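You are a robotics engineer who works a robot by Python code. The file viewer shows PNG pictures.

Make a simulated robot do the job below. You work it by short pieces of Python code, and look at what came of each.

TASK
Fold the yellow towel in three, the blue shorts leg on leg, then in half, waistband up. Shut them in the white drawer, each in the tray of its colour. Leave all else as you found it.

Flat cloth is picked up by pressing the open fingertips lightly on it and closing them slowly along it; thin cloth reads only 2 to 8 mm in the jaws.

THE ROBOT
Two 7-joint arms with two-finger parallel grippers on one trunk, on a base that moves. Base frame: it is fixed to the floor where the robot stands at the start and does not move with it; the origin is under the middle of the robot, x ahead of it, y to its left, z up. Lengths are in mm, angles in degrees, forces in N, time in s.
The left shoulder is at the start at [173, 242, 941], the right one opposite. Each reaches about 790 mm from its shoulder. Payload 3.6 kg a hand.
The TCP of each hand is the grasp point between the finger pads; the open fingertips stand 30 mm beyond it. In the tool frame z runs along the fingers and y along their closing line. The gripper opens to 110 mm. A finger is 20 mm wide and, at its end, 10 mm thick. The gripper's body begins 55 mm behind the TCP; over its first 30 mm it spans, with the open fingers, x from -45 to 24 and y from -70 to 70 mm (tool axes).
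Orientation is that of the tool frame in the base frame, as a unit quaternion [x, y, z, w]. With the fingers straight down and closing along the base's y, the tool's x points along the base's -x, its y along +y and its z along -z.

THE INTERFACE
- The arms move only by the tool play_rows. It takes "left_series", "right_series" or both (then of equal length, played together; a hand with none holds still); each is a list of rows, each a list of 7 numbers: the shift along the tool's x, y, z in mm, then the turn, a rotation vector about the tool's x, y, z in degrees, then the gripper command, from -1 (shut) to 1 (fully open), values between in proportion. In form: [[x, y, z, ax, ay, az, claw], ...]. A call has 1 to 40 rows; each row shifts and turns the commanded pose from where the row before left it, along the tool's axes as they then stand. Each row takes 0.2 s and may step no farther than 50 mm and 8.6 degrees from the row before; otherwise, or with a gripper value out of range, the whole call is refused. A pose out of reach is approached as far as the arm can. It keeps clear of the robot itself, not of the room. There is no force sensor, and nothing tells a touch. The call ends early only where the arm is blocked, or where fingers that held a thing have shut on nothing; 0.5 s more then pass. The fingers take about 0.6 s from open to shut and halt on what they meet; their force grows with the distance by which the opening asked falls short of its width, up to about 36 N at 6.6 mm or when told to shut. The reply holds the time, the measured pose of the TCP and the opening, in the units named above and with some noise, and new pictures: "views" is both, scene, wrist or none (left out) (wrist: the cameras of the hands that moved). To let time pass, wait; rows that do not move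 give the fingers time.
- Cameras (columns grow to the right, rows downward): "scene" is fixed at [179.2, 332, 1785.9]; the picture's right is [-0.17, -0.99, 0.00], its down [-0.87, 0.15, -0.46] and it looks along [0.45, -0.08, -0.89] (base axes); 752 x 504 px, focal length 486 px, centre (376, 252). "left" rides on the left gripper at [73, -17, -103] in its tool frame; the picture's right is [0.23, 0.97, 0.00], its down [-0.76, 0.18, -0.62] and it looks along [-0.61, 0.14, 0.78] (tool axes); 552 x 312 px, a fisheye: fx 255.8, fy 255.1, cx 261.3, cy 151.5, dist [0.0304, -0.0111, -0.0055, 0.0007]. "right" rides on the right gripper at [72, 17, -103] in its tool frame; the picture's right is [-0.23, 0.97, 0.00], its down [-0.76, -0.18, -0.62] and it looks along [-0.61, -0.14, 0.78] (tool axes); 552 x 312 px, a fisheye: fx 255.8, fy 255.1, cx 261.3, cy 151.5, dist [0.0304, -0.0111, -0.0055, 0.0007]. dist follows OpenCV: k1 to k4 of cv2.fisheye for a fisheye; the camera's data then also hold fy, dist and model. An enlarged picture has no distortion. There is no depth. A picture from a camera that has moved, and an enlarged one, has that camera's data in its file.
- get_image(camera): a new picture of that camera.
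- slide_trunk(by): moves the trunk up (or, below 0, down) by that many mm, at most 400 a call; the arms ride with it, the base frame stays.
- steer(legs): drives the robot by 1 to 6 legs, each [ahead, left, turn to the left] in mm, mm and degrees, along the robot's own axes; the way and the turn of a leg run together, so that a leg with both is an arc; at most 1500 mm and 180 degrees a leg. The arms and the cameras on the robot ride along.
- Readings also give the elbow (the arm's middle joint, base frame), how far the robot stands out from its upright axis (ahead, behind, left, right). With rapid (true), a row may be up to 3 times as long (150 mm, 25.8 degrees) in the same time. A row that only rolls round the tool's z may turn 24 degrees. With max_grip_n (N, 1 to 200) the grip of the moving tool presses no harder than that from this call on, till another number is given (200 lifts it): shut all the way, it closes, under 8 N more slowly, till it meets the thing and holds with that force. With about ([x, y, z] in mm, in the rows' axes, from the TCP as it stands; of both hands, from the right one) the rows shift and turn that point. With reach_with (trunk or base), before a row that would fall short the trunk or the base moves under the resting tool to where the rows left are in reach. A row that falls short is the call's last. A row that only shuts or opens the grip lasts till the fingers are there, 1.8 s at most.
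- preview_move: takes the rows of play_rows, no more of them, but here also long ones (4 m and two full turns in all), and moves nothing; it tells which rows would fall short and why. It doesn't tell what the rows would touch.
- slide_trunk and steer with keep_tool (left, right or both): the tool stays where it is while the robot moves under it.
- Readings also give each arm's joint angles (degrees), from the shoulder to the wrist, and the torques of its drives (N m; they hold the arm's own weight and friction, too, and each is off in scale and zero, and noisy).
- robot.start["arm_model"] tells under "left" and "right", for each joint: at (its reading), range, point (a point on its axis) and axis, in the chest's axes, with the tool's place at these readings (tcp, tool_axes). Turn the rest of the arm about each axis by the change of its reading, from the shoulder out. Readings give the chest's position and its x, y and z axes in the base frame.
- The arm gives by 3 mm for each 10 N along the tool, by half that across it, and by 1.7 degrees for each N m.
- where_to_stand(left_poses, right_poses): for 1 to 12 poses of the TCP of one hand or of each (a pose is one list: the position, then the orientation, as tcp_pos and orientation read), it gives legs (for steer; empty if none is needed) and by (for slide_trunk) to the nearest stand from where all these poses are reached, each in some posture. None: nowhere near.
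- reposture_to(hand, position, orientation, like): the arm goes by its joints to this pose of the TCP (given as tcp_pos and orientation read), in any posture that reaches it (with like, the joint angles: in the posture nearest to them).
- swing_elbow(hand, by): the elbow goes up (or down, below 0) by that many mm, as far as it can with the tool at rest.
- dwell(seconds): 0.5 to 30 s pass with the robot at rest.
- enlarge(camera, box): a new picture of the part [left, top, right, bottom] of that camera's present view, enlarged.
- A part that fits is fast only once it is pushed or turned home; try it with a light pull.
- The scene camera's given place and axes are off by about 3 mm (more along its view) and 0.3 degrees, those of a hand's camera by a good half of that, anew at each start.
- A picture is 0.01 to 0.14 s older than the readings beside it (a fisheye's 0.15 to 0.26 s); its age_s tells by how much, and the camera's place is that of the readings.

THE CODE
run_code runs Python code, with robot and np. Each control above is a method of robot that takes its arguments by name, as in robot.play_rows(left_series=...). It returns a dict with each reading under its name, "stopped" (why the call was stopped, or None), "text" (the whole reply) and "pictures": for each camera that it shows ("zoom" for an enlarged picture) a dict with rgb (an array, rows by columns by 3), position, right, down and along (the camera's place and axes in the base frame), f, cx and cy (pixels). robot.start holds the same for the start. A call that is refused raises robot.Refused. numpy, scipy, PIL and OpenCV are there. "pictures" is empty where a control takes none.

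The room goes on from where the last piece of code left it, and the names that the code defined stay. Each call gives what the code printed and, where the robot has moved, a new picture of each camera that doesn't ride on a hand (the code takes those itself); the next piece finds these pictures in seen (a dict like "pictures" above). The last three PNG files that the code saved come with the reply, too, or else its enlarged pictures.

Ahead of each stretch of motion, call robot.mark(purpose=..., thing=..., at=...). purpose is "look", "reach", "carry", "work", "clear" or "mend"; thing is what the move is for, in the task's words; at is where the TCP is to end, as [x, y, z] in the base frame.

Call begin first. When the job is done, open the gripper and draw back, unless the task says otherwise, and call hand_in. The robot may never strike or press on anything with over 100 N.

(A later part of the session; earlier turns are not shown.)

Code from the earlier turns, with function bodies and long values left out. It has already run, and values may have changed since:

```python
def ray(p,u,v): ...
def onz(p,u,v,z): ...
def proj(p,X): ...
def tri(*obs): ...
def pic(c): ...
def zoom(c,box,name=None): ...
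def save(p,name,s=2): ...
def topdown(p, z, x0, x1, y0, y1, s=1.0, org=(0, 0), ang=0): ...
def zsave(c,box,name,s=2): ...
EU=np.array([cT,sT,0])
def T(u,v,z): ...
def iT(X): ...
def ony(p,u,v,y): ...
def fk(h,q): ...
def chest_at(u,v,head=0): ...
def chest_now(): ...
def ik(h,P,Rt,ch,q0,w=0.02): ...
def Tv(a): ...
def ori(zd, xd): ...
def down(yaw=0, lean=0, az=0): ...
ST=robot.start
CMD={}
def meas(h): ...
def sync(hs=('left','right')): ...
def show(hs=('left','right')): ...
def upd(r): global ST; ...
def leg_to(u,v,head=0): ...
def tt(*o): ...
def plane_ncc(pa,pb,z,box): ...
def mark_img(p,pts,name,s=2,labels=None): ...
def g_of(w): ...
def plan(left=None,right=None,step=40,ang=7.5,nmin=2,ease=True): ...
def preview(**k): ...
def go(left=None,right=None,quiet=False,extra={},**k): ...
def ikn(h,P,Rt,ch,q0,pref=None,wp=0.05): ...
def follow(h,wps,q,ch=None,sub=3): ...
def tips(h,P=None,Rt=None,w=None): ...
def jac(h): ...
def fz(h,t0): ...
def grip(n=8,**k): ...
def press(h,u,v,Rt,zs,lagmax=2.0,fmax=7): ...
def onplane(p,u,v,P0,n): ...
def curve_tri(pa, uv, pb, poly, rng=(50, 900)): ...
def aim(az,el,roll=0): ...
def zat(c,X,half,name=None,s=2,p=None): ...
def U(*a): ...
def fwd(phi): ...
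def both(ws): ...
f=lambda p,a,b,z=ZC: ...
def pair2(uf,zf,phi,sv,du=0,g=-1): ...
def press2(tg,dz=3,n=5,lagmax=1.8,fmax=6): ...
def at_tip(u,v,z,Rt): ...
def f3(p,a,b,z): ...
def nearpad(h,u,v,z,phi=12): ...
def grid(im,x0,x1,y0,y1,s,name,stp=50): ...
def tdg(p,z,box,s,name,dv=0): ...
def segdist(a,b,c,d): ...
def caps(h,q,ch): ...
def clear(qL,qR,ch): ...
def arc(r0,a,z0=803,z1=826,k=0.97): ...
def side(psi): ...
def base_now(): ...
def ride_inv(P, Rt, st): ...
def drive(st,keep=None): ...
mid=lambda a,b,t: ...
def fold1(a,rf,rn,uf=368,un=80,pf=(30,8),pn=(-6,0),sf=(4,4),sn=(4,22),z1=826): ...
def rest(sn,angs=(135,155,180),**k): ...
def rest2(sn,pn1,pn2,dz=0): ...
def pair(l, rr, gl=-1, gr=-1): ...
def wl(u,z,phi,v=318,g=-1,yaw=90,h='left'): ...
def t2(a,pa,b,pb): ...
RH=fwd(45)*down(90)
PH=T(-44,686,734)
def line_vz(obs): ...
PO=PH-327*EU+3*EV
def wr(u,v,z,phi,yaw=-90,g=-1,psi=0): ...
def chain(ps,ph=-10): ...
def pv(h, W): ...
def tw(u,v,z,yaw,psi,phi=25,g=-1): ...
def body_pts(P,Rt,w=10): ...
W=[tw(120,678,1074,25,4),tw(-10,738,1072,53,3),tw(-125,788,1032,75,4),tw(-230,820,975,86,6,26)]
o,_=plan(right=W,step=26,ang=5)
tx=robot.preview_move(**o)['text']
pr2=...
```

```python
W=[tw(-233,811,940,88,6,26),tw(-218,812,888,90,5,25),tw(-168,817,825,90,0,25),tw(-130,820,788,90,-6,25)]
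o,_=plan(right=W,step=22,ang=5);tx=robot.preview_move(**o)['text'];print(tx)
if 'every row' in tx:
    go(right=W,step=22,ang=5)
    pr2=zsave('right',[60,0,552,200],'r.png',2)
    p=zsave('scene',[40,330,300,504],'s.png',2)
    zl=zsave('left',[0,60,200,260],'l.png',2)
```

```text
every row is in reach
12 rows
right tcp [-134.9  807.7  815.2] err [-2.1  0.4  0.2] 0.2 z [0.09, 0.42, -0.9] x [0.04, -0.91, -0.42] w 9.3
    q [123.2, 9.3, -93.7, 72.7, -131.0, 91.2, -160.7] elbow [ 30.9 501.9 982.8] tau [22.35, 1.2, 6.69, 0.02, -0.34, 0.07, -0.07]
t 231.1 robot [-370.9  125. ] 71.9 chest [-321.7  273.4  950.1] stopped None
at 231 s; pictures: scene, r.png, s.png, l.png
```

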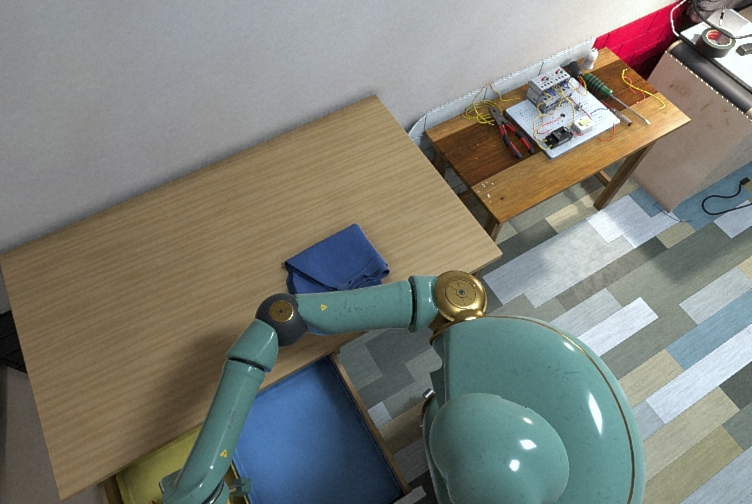

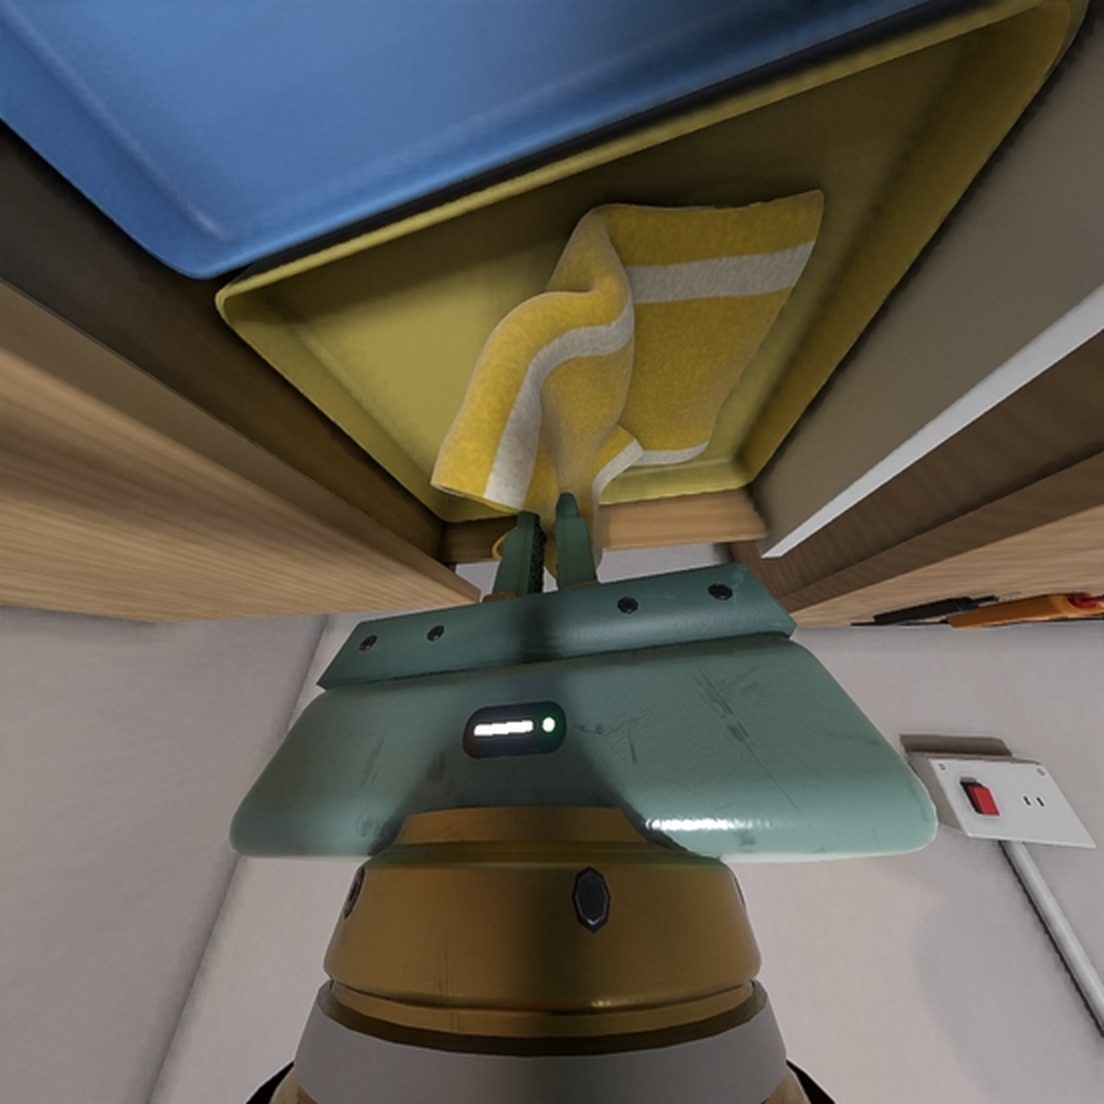

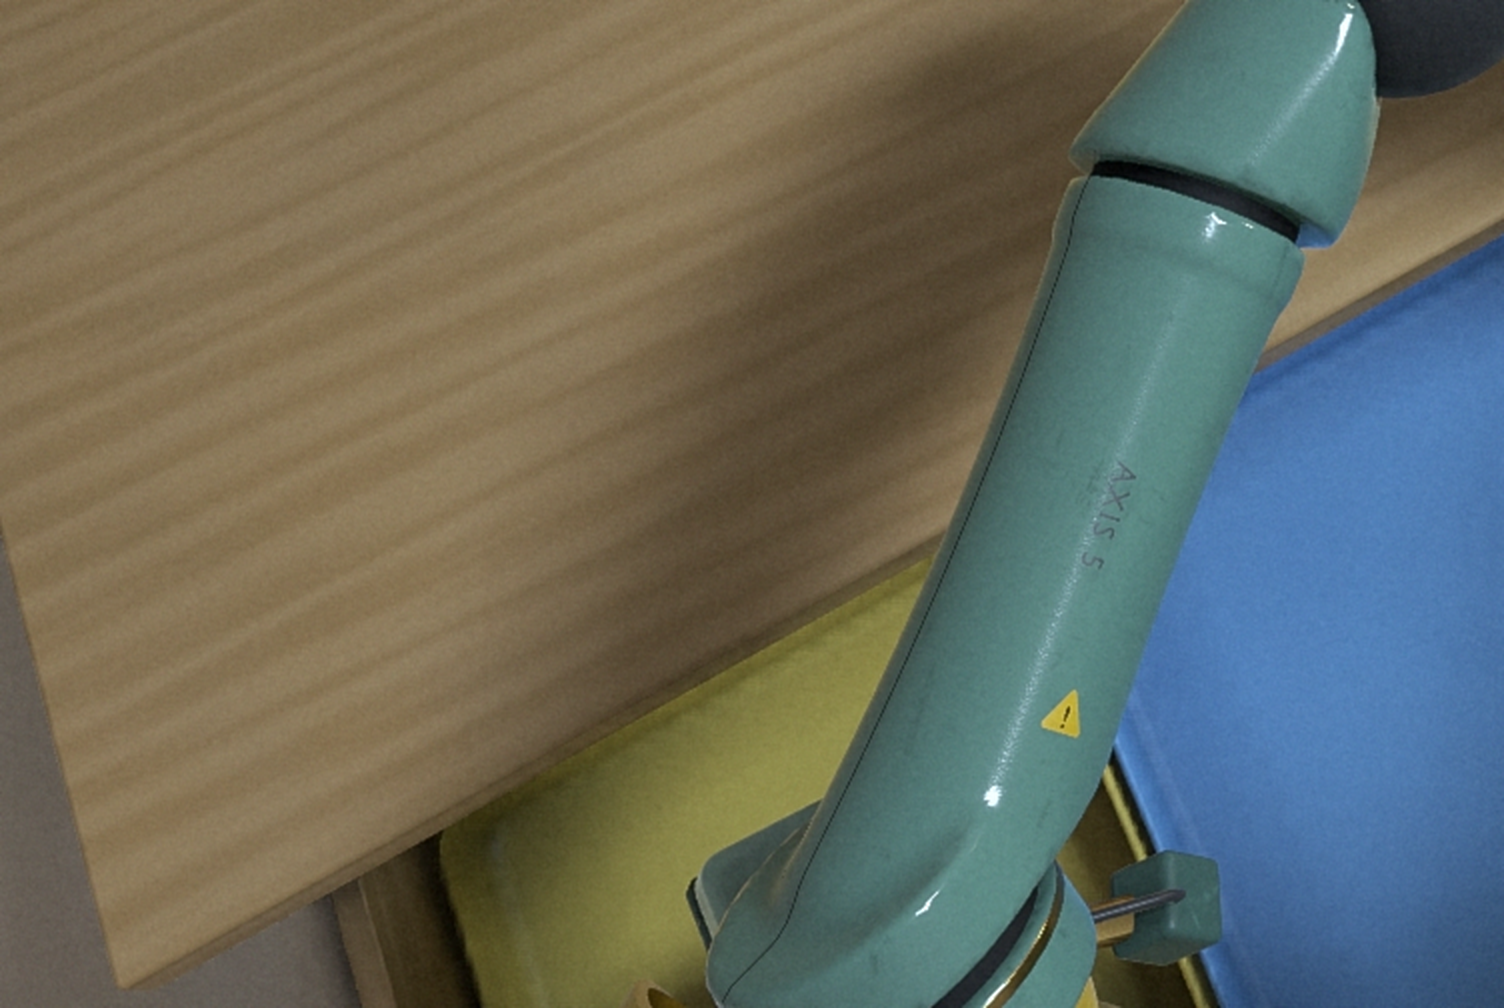

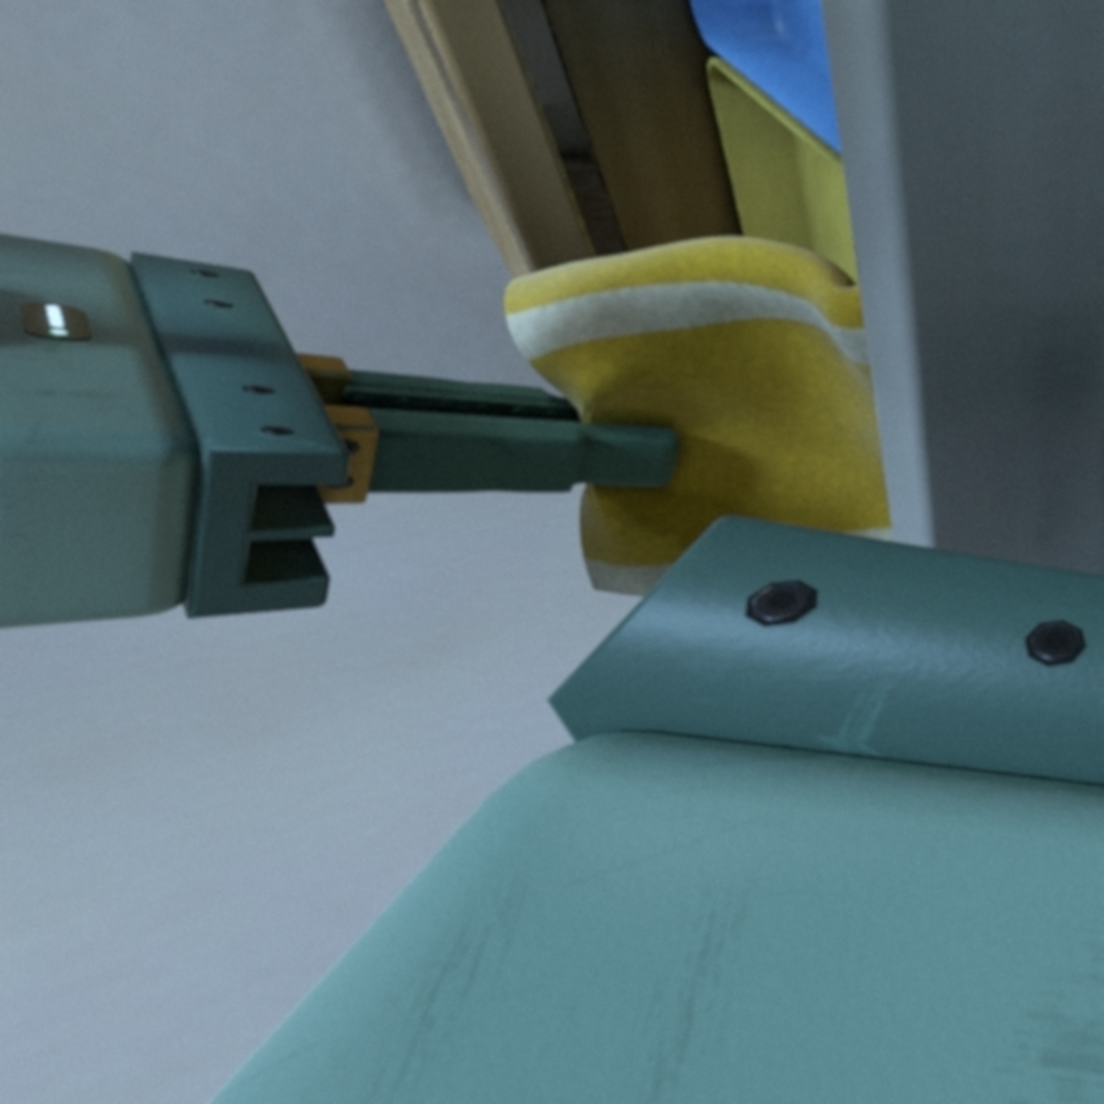

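```python
for z in (685,695): print(z,'near end',f(pr2,822,192,z),'far end',f(pr2,708,450,z),'near kink',f(pr2,595,208,z),'far',f(pr2,640,463,z))
print('rim fl',f(pr2,752,482,708),'bl',f(pr2,447,520,708),'br',f(pr2,218,297,708),'fr',f(pr2,1085,10,708))
for z in (670,680):print(z,'floor fl',f(pr2,730,460,z),'front',f(pr2,880,200,z),'br',f(pr2,300,325,z),'back',f(pr2,385,445,z))
for ps in (-20,-25,-30):
  for u in (-50,-40):
    w=tw(u,824,712,90,ps,25);bp=body_pts(*w[:2],w=30);k=bp[(bp[:,2]>770)&(bp[:,2]<815)];print(ps,u,k[np.argmax(k[:,0])].round(0), bp[np.argmax(bp[:,0])].round(0))
```

```text
685 near end [-266.9  755.1] far end [-265.2  901.6] near kink [-169.   738.9] far [-204.1  905.7]
695 near end [-261.2  752.1] far end [-259.6  890.9] near kink [-168.4  736.8] far [-201.7  894.9]
rim fl [-306.7  928.4] bl [ 20.7 930.2] br [ 17.2 722.8] fr [-304.3  728. ]
670 floor fl [-300.8  936.9] front [-304.3  768. ] br [ 22.5 749.8] back [ 43.8 845.2]
680 floor fl [-293.9  925.3] front [-297.2  764.6] br [ 13.7 747.3] back [ 34.  838.1]
-20 -50 [ -5. 766. 799.] [ -5. 766. 799.]
-20 -40 [  5. 766. 799.] [  5. 766. 799.]
-25 -50 [-13. 766. 803.] [-13. 766. 803.]
-25 -40 [ -3. 766. 803.] [ -3. 766. 803.]
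-30 -50 [-21. 766. 806.] [-21. 766. 806.]
-30 -40 [-11. 766. 806.] [-11. 766. 806.]
at 231 s; pictures: none, as the robot has not moved
```

```python
def dense(P,Rt,w):
    pts=[]
    for x in np.linspace(-45,24,5):
        for y in np.linspace(-1,1,15):
            for z,hw in ((-55,70),(-65,71),(-75,74),(-85,76),(-100,80),(-120,80)): pts.append([x,y*hw,z])
    for x in (-10,10):
        for s in (-1,1):
            for z in np.linspace(-55,30,10): pts.append([x,s*(w/2+(10 if z>8 else 18)),z])
    for x in (60,90):
        for y in (0,35):
            for z in (-88,-120): pts.append([x,y,z])
    X=P+Rt.apply(np.array(pts,float));return np.array([iT(x) for x in X])
def dbox(X,lo,hi): return np.linalg.norm(np.maximum(0,np.maximum(np.array(lo)-X,X-np.array(hi))),axis=1).min()
def dtable(w,wd=30): return round(dbox(dense(w[0],w[1],wd),(0,0,775),(575,1000,801)),1)
for u,z,ps in ((-85,755,-10),(-58,738,-10),(-56,735,-16),(-52,728,-20),(-50,722,-24),(-45,730,-22),(-38,735,-22),(-30,740,-22)):
    print(u,z,ps,dtable(tw(u,824,z,90,ps,25),40))
```

```text
-85 755 -10 42.3
-58 738 -10 15.0
-56 735 -16 19.0
-52 728 -20 16.5
-50 722 -24 17.0
-45 730 -22 18.0
-38 735 -22 12.3
-30 740 -22 2.9
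at 231 s; pictures: none, as the robot has not moved
```

```python
W=[tw(-88,823,760,90,-11,25),tw(-54,825,732,90,-20,25)]
o,_=plan(right=W,step=18,ang=5);tx=robot.preview_move(**o)['text'];print(tx)
if 'every row' in tx:
    go(right=W,step=18,ang=5)
    pr2=zsave('right',[60,0,552,200],'r.png',2)
    p=zsave('scene',[60,380,260,504],'s.png',2)
    zl=zsave('left',[20,60,200,240],'l.png',2)
```

```text
every row is in reach
7 rows
right tcp [-65.  812.2 757.8] err [-1.7 -0.1  0.3] 0.3 z [0.31, 0.42, -0.85] x [0.14, -0.91, -0.4] w 9.0
    q [123.8, 10.7, -108.4, 72.5, -133.8, 85.2, -159.2] elbow [ 39.2 498.9 980. ] tau [21.56, 1.04, 6.23, -0.76, -0.73, 0.1, -0.05]
t 233.2 robot [-370.9  125. ] 71.9 chest [-321.8  273.1  950.6] stopped None
at 233 s; pictures: scene, r.png, s.png, l.png
```

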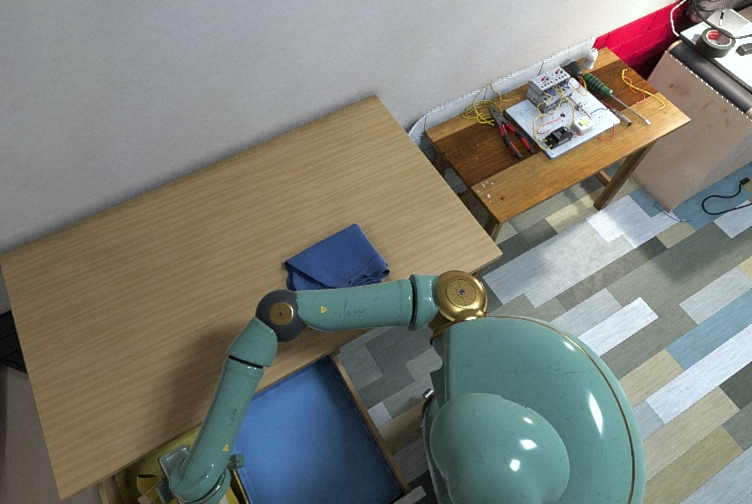

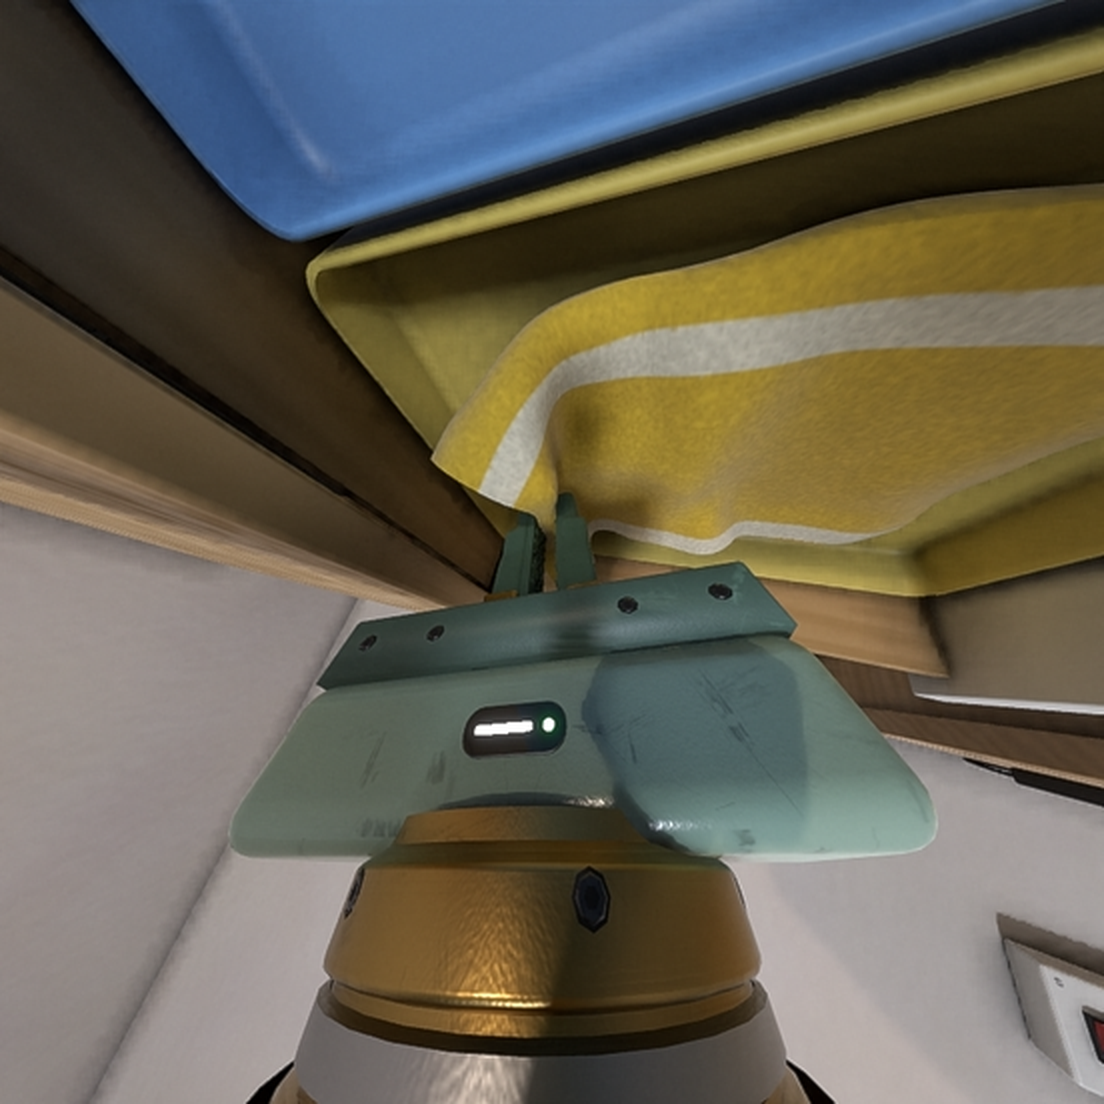

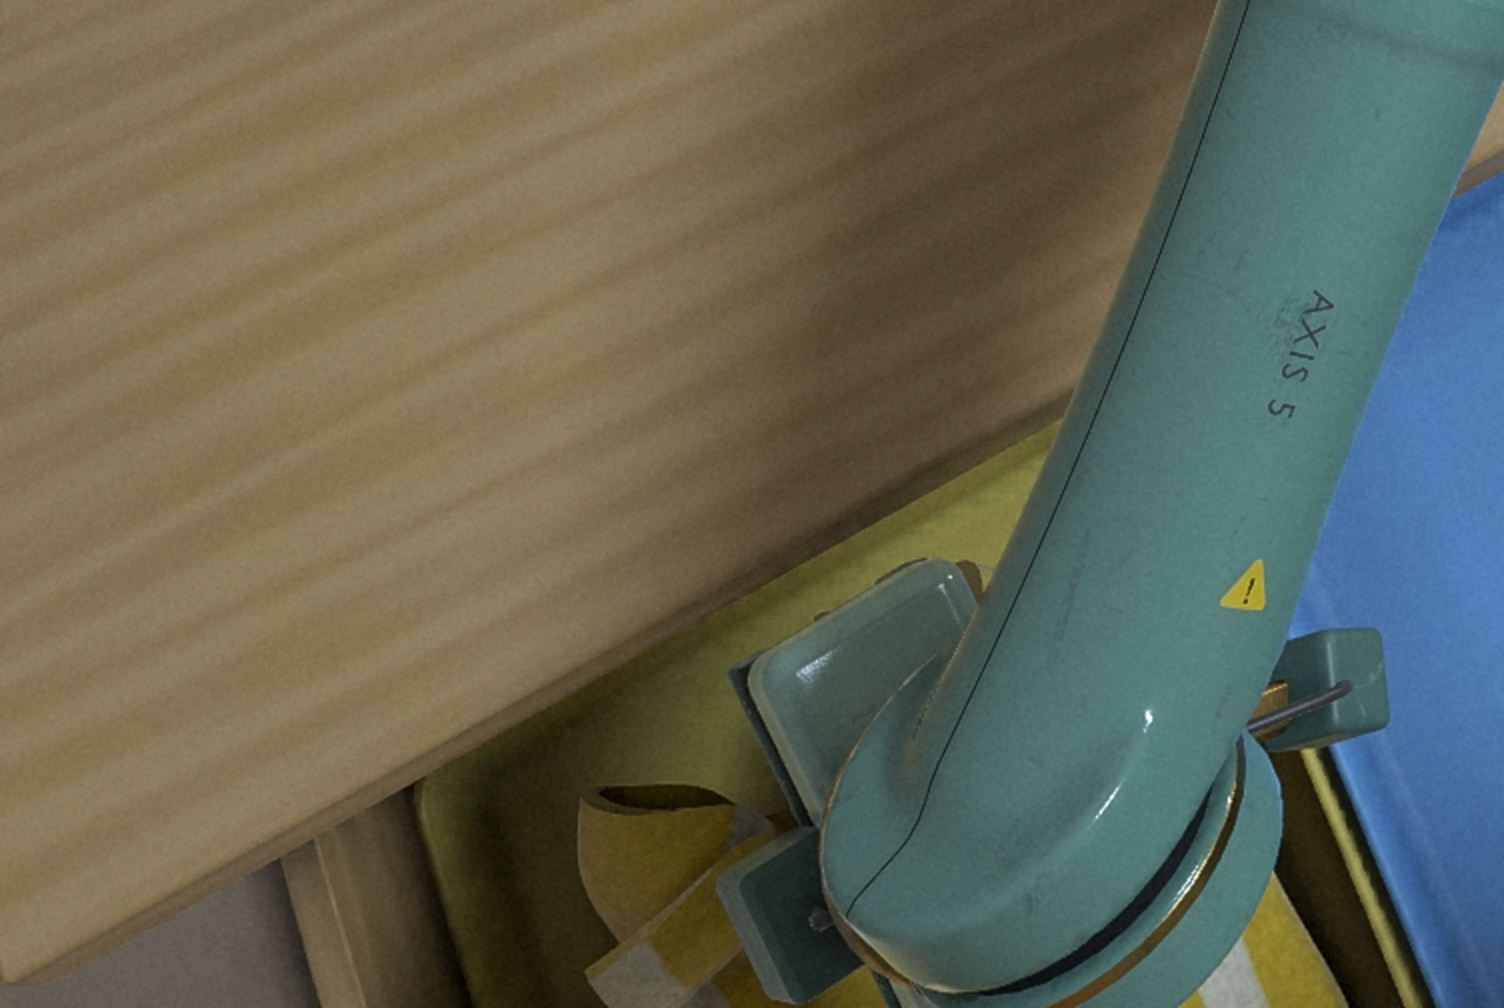

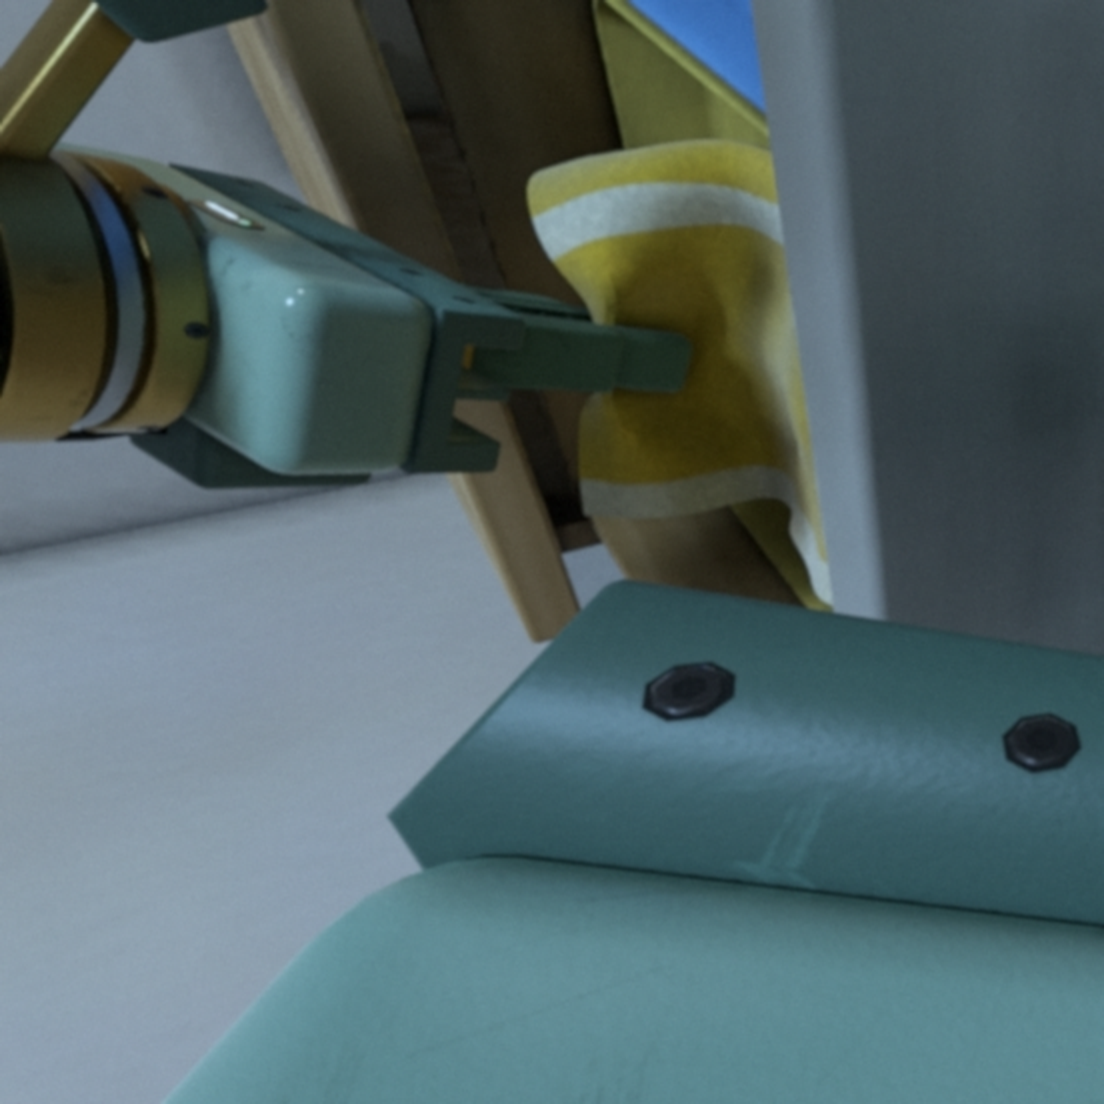

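```python
W=[tw(-44,825,734,90,-22,25,g_of(28)),tw(-36,825,742,90,-24,25,g_of(40))]
print([dtable(w,40) for w in W])
robot.mark(purpose="clear",thing="yellow towel",at=[float(x) for x in W[-1][0]])
go(right=W,step=6,ang=5,ease=False)
pr2=zsave('right',[60,0,552,200],'r.png',2)
p=zsave('scene',[60,380,260,504],'s.png',2)
zl=zsave('left',[20,60,200,240],'l.png',2)
```

```text
[np.float64(18.2), np.float64(10.0)]
4 rows
right tcp [-49.  813.1 767.9] err [-1.9  0.8  1.1] 0.1 z [0.37, 0.42, -0.83] x [0.17, -0.91, -0.39] w 40.0
    q [125.8, 10.6, -110.8, 72.2, -134.5, 86.6, -161.2] elbow [ 39.  497.9 989. ] tau [20.95, 0.66, 6.27, -1.28, -0.5, 0.06, -0.03]
t 234.5 robot [-370.9  125. ] 71.9 chest [-321.8  273.1  950.6] stopped None
at 235 s; pictures: scene, r.png, s.png, l.png
```

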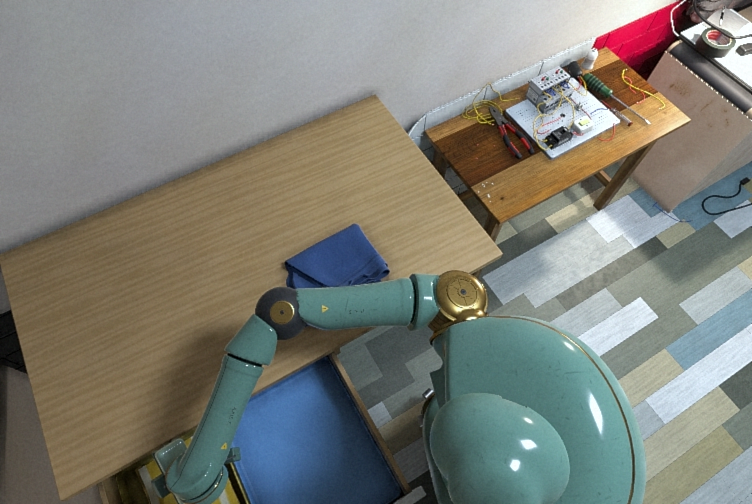

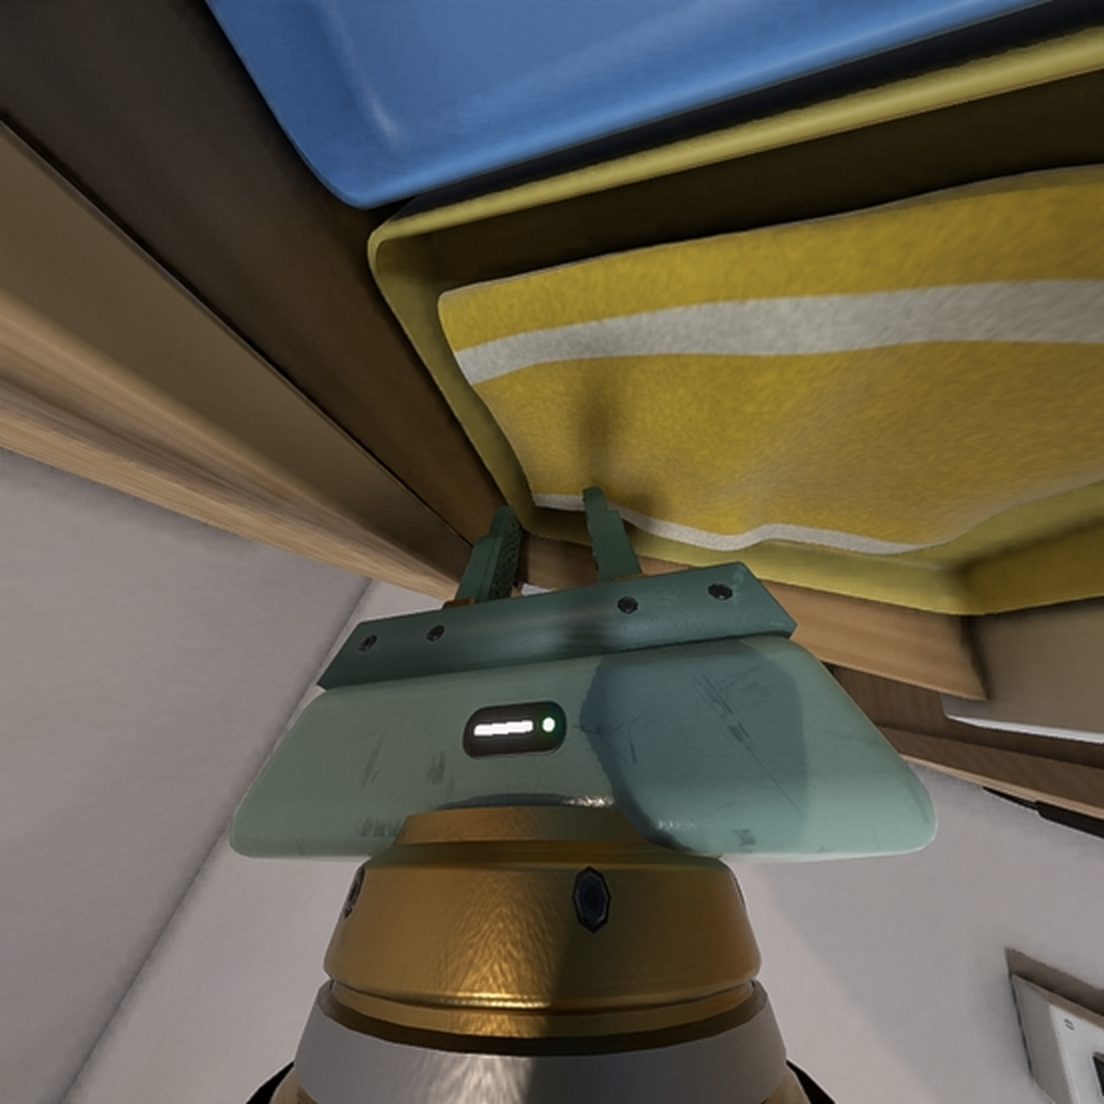

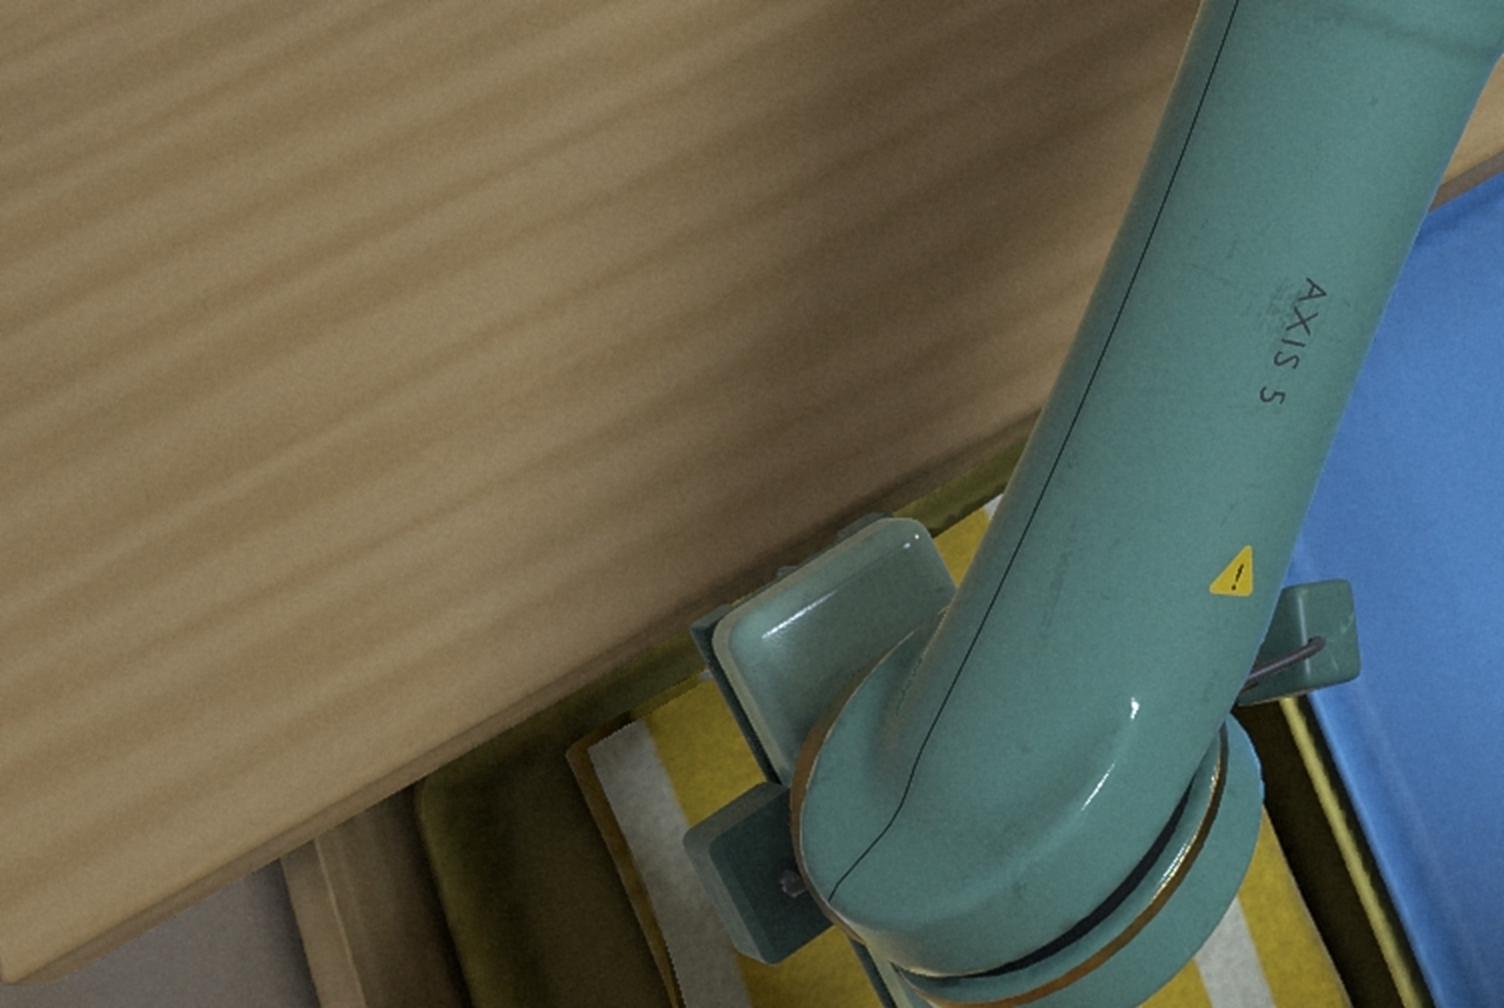

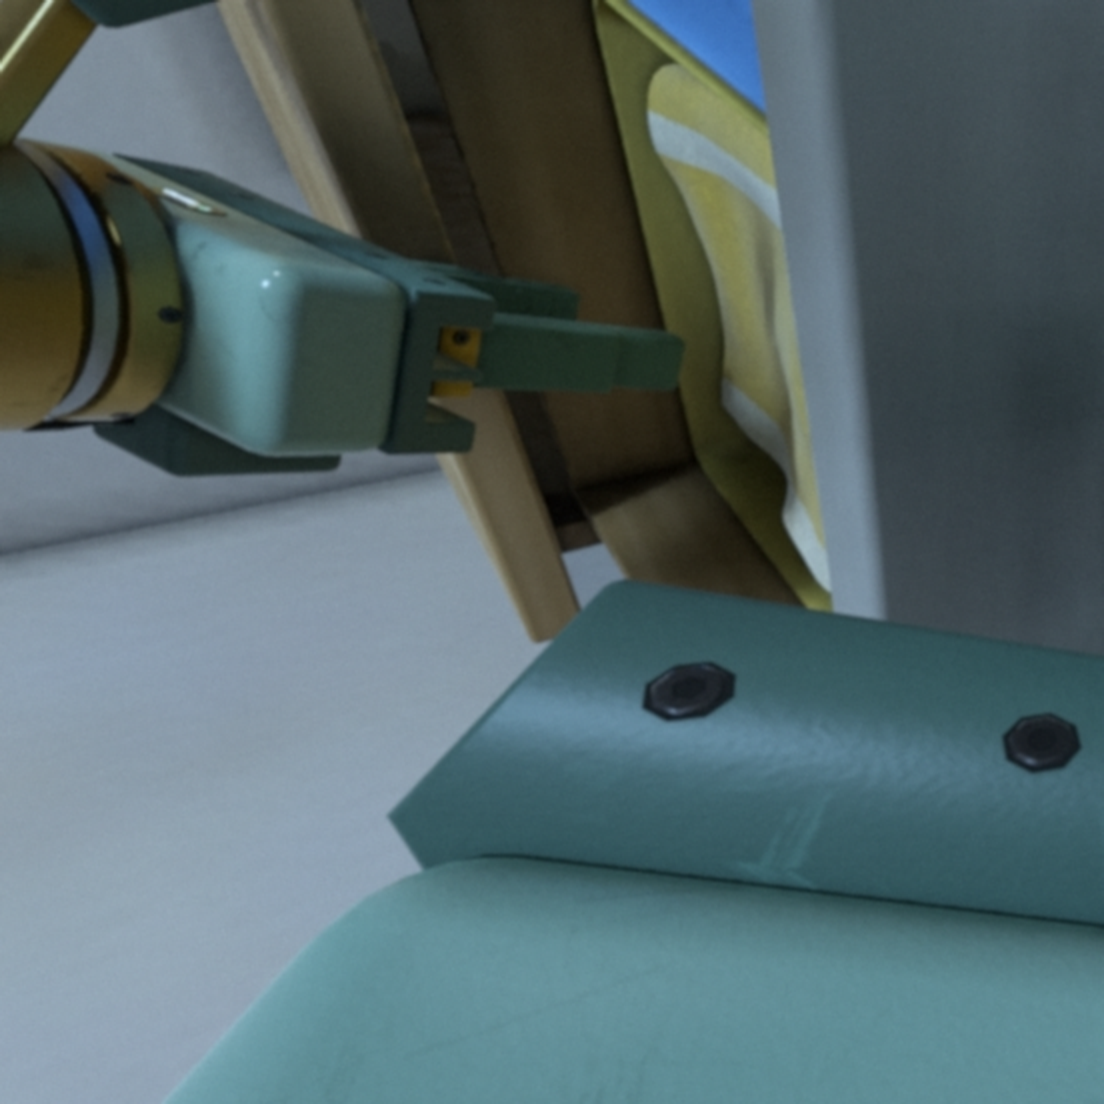

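```python
W=[tw(-62,815,790,88,-20,24,g_of(44)),tw(-90,740,880,70,-8,14,g_of(50))]
print([dtable(w,44) for w in W])
o,_=plan(right=W,step=32);tx=robot.preview_move(**o)['text'];print(tx)
robot.mark(purpose="clear",thing="yellow towel",at=[float(x) for x in W[-1][0]])
go(right=W,step=32)
pr2=zsave('right',[60,0,480,200],'r.png',2)
qR=np.array(ST['right_joint angles']);qL=np.array(ST['left_joint angles'])
for st in ((-385,115,55),(-400,120,48),(-410,130,42)):
    ch=chest_at(*st);print(st)
    A=[wr(20,600,900,0,40),wr(140,450,900,-5,-30),wr(205,348,885,-10,-90)]
    B=[wr(208,345,805,-12),wr(185,345,806,-18),wr(150,345,900,-10),wr(110,360,960,-5),wr(-60,520,960,0),wr(-215,578,840,-5),wr(-105,578,712,-15)]
    follow('right',[w[:2] for w in A+B],qR,ch,sub=4)
    follow('left',[(PO,RH),(PH-150*EU,RH),(PH,RH)],qL,ch)
```

```text
[np.float64(30.9), np.float64(102.8)]
every row is in reach
7 rows
right tcp [-98.4 734.4 908.7] err [-2.1 -0.2 -0.1] 0.4 z [0.21, 0.18, -0.96] x [-0.31, -0.92, -0.24] w 49.0
    q [141.6, 12.3, -102.1, 75.8, -116.1, 111.2, -154.3] elbow [  37.8  469.5 1075.1] tau [18.95, 1.53, 6.3, -1.71, -0.37, 0.25, 0.0]
t 236.6 robot [-370.9  125. ] 71.9 chest [-321.8  273.1  950.5] stopped None
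(-385, 115, 55)
right [ 20. 600. 930.] [ 142.   12.  -99.   69. -105.  119. -149.] 0.0 elbow [  98.  325. 1075.]
right [142.6 450.  929.9] [ 142.   46.  -95.   93. -111.  128.  -91.] 0.0 elbow [ 197.  173. 1044.]
right [210.2 348.  914.5] [ 143.   66.  -96.   98. -117.  137.  -50.] 0.0 elbow [ 209.   76. 1009.]
right [214.2 345.  834.3] [ 129.   70.  -93.  102. -114.  123.  -43.] 0.0 elbow [213.  62. 971.]
right [194.3 345.  834.5] [ 127.   70.  -91.  102. -109.  123.  -42.] 0.0 elbow [214.  62. 967.]
right [155.2 345.  929.5] [ 142.   65.  -90.  107. -113.  137.  -38.] 0.0 elbow [ 209.   76. 1012.]
right [112.6 360.  989.9] [ 152.   57.  -90.  106. -112.  143.  -34.] 0.0 elbow [ 197.  107. 1056.]
right [-60. 520. 990.] [ 147.   17.  -86.   89. -106.  129.   -4.] 0.0 elbow [ 106.  296. 1103.]
right [-212.4  578.   869.9] [ 133.   -6.  -87.   84. -104.  108.   21.] 0.0 elbow [  24.  391. 1037.]
right [-97.2 578.  741. ] [ 116.   14.  -94.   91. -105.   91.   13.] 0.0 elbow [122. 344. 944.]
left [-371.  689.  734.] [  88.   98.  -81.  131.  -82.   39. -138.] 0.0 elbow [-753.  564.  952.]
left [-194.  686.  734.] [  94.   63.  -80.  122. -119.   50.  -98.] 0.0 elbow [-617.  675.  886.]
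left [-44. 686. 734.] [ 105.   36.  -89.   99. -122.   49.  -90.] 0.0 elbow [-466.  703.  890.]
(-400, 120, 48)
right [ 20. 600. 930.] [ 141.   -0. -100.   55. -104.  120. -158.] 0.0 elbow [  56.  317. 1072.]
right [142.6 450.  929.9] [ 141.   35.  -96.   84. -108.  124.  -95.] 0.0 elbow [ 169.  168. 1056.]
right [210.2 348.  914.5] [ 141.   53.  -98.   89. -112.  131.  -50.] 0.0 elbow [ 190.   73. 1028.]
right [214.2 345.  834.3] [ 130.   57.  -96.   94. -110.  120.  -45.] 0.0 elbow [199.  63. 986.]
right [194.3 345.  834.5] [ 128.   57.  -94.   94. -106.  120.  -44.] 0.0 elbow [199.  63. 981.]
right [155.2 345.  929.5] [ 142.   54.  -93.  100. -109.  131.  -39.] 0.0 elbow [ 189.   68. 1031.]
right [112.6 360.  989.9] [ 149.   46.  -91.   99. -109.  138.  -36.] 0.0 elbow [ 174.   95. 1072.]
right [-60. 520. 990.] [ 147.    8.  -87.   80. -105.  128.  -11.] 0.0 elbow [  77.  276. 1106.]
right [-212.4  578.   869.9] [ 134.  -14.  -88.   75. -102.  108.   13.] 0.0 elbow [  -2.  364. 1038.]
right [-97.2 578.  741. ] [ 116.    4.  -94.   81. -103.   93.    5.] 0.0 elbow [ 92. 325. 944.]
left [-371.  689.  734.] [  95.  110.  -91.  134.  -78.   37. -143.] 0.0 elbow [-744.  559.  967.]
left [-194.  686.  734.] [  93.   74.  -81.  127. -120.   46.  -93.] 0.0 elbow [-616.  685.  903.]
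left [-44. 686. 734.] [ 103.   46.  -87.  106. -126.   50.  -85.] 0.0 elbow [-465.  719.  890.]
(-410, 130, 42)
right [ 20. 600. 930.] [ 141.  -11. -101.   42. -104.  122. -167.] 0.0 elbow [  18.  316. 1064.]
right [142.6 450.  929.9] [ 140.   25.  -97.   76. -107.  123.  -99.] 0.0 elbow [ 145.  167. 1062.]
right [210.2 348.  914.5] [ 140.   43.  -99.   82. -109.  128.  -53.] 0.0 elbow [ 172.   74. 1039.]
right [214.2 345.  834.3] [ 130.   47.  -97.   86. -108.  118.  -47.] 0.0 elbow [183.  65. 996.]
right [194.3 345.  834.5] [ 129.   47.  -96.   87. -104.  119.  -47.] 0.0 elbow [184.  65. 991.]
right [155.2 345.  929.5] [ 141.   45.  -94.   93. -106.  128.  -42.] 0.0 elbow [ 170.   65. 1043.]
right [112.6 360.  989.9] [ 148.   38.  -92.   93. -107.  134.  -38.] 0.0 elbow [ 153.   88. 1083.]
right [-60. 520. 990.] [ 147.    0.  -87.   73. -105.  127.  -16.] 0.0 elbow [  52.  263. 1108.]
right [-212.4  578.   869.9] [ 136.  -21.  -88.   68. -101.  108.    8.] 0.0 elbow [ -24.  346. 1039.]
right [-97.2 578.  741. ] [ 116.   -5.  -94.   73. -103.   95.   -1.] 0.0 elbow [ 68. 313. 943.]
left [-371.  689.  734.] [ 102.  121.  -99.  136.  -77.   39. -148.] 0.0 elbow [-737.  547.  968.]
left [-194.  686.  734.] [  93.   84.  -83.  132. -121.   42.  -89.] 0.0 elbow [-613.  692.  922.]
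left [-44. 686. 734.] [ 100.   55.  -85.  112. -130.   51.  -81.] 0.0 elbow [-463.  735.  890.]
at 237 s; pictures: scene, r.png
```

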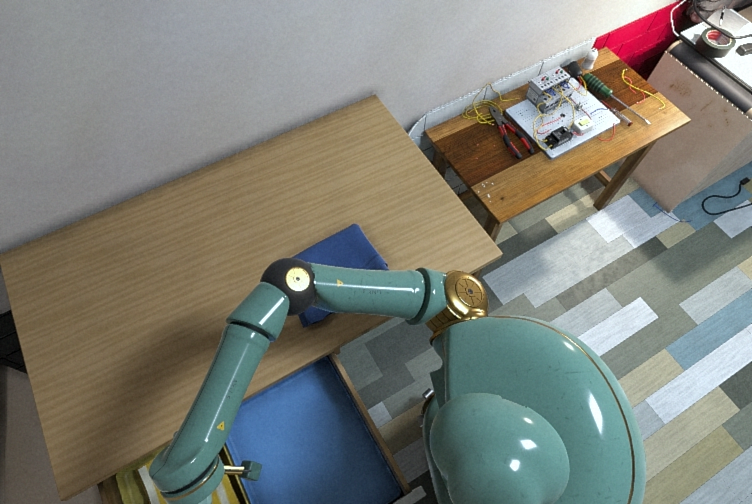

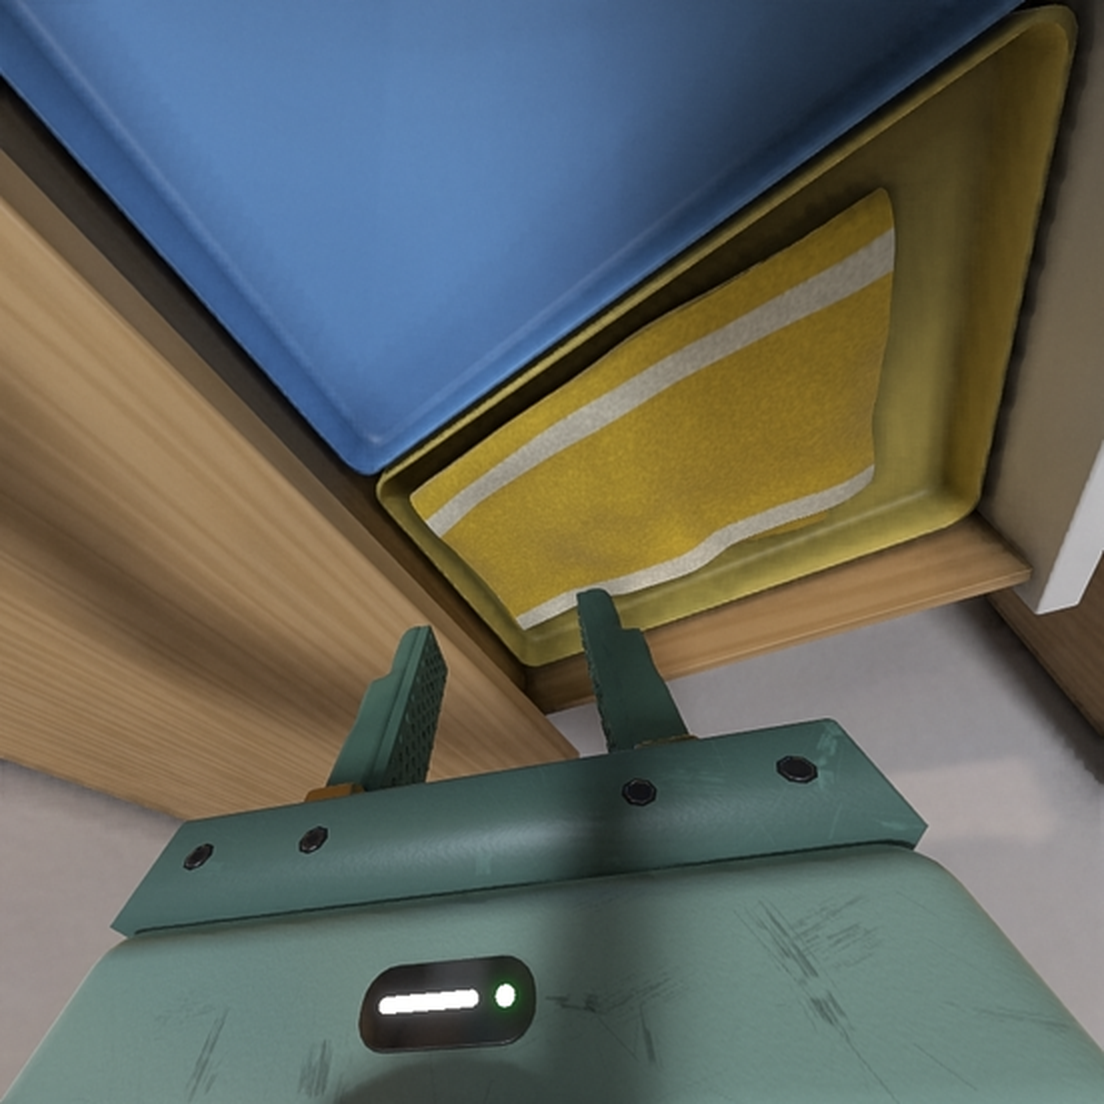

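```python
S2=(-392,75,60)
ch=chest_at(*S2)
follow('right',[w[:2] for w in A+B],qR,ch,sub=4)
follow('left',[(PO,RH),(PH-150*EU,RH),(PH,RH)],qL,ch)
print(leg_to(*S2))
print('towel corners',[f(pr2,a,b,695).round(0) for a,b in ((886,188),(873,480),(520,630),(410,497))])
```

```text
right [ 20. 600. 930.] [ 142.   14. -102.   63. -106.  120. -153.] 0.0 elbow [  80.  321. 1073.]
right [142.6 450.  929.9] [ 143.   49.  -97.   89. -113.  129.  -94.] 0.0 elbow [ 186.  172. 1042.]
right [210.2 348.  914.5] [ 144.   67.  -97.   94. -120.  138.  -52.] 0.0 elbow [ 203.   77. 1007.]
right [214.2 345.  834.3] [ 130.   72.  -93.   98. -116.  125.  -45.] 0.0 elbow [208.  64. 969.]
right [194.3 345.  834.5] [ 127.   72.  -91.   98. -110.  125.  -44.] 0.0 elbow [208.  63. 965.]
right [155.2 345.  929.5] [ 143.   67.  -92.  104. -116.  139.  -41.] 0.0 elbow [ 203.   77. 1008.]
right [112.6 360.  989.9] [ 153.   59.  -93.  103. -116.  145.  -37.] 0.0 elbow [ 190.  106. 1054.]
right [-60. 520. 990.] [ 147.   20.  -90.   85. -107.  130.   -8.] 0.0 elbow [  94.  288. 1101.]
right [-212.4  578.   869.9] [ 133.   -2.  -89.   79. -105.  109.   17.] 0.0 elbow [  13.  379. 1034.]
right [-97.2 578.  741. ] [ 116.   17.  -94.   86. -104.   92.    9.] 0.0 elbow [108. 335. 943.]
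left [-371.  689.  734.] [  86.   83.  -73.  120.  -87.   48. -139.] 0.0 elbow [-755.  551.  916.]
left [-194.  686.  734.] [  98.   52.  -81.  108. -111.   51. -109.] 0.0 elbow [-613.  637.  880.]
left [-44. 686. 734.] [ 106.   25.  -88.   83. -109.   48. -105.] 0.0 elbow [-464.  648.  891.]
[-54.331801811276, -1.0682553510779813, -11.899999999999991]
towel corners [array([-259.,  747.]), array([-254.,  887.]), array([ 14., 892.]), array([ 13., 742.])]
at 237 s; pictures: none, as the robot has not moved
```

```python
S2=(-398,80,56)
robot.mark(purpose="reach",thing="blue shorts",at=[float(x) for x in wr(208,345,805,-10)[0]])
r=drive(S2,keep='left');print(r['stopped']);sync()
Wr=[wr(135,455,900,-4,-20,g_of(55)),wr(203,348,885,-10,-90,g_of(60))]
o,_=plan(right=Wr,ang=8.3);tx=robot.preview_move(**o)['text'];print(tx)
if 'every row' in tx and not r['stopped']:
    go(right=Wr,ang=8.3)
    pr=zsave('right',[60,0,480,200],'r.png',2)
    p=zsave('scene',[240,160,420,360],'s.png',2)
```

```text
left tcp [-373.   689.2  733.5] err [-2.   0.2 -0.5] 0.3 z [0.71, -0.0, -0.7] x [-0.0, -1.0, 0.0] w 9.6
    q [82.2, 92.1, -72.7, 122.8, -80.1, 43.1, -142.6] elbow [-750.3  548.2  941.1] tau [7.48, 6.5, 7.62, 0.11, 0.39, -1.01, 0.08]
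right tcp [ 30.3 592.  909.3] err [-4.5 -0.5  0.5] 0.4 z [0.25, 0.12, -0.96] x [-0.54, -0.8, -0.24] w 49.0
    q [141.6, 12.2, -102.1, 75.6, -116.1, 111.2, -154.5] elbow [  88.4  300.4 1075.1] tau [19.42, 0.91, 6.03, -1.75, -0.31, 0.2, 0.02]
t 239.3 robot [-394.5   79.9] 56.2 chest [-310.8  208.5  950.8] stopped None
None
every row is in reach
19 rows
right tcp [208.  348.2 914.4] err [-0.2  0.2 -0.1] 0.2 z [-0.18, 0.0, -0.98] x [-0.0, 1.0, 0.0] w 60.8
    q [141.5, 61.5, -96.6, 92.5, -116.0, 134.4, -49.0] elbow [ 203.6   73.2 1017.1] tau [14.61, -1.79, 6.56, 0.18, 0.22, 0.29, -0.03]
t 243.5 robot [-394.4   80. ] 56.2 chest [-310.5  208.6  950.8] stopped None
at 243 s; pictures: scene, r.png, s.png
```

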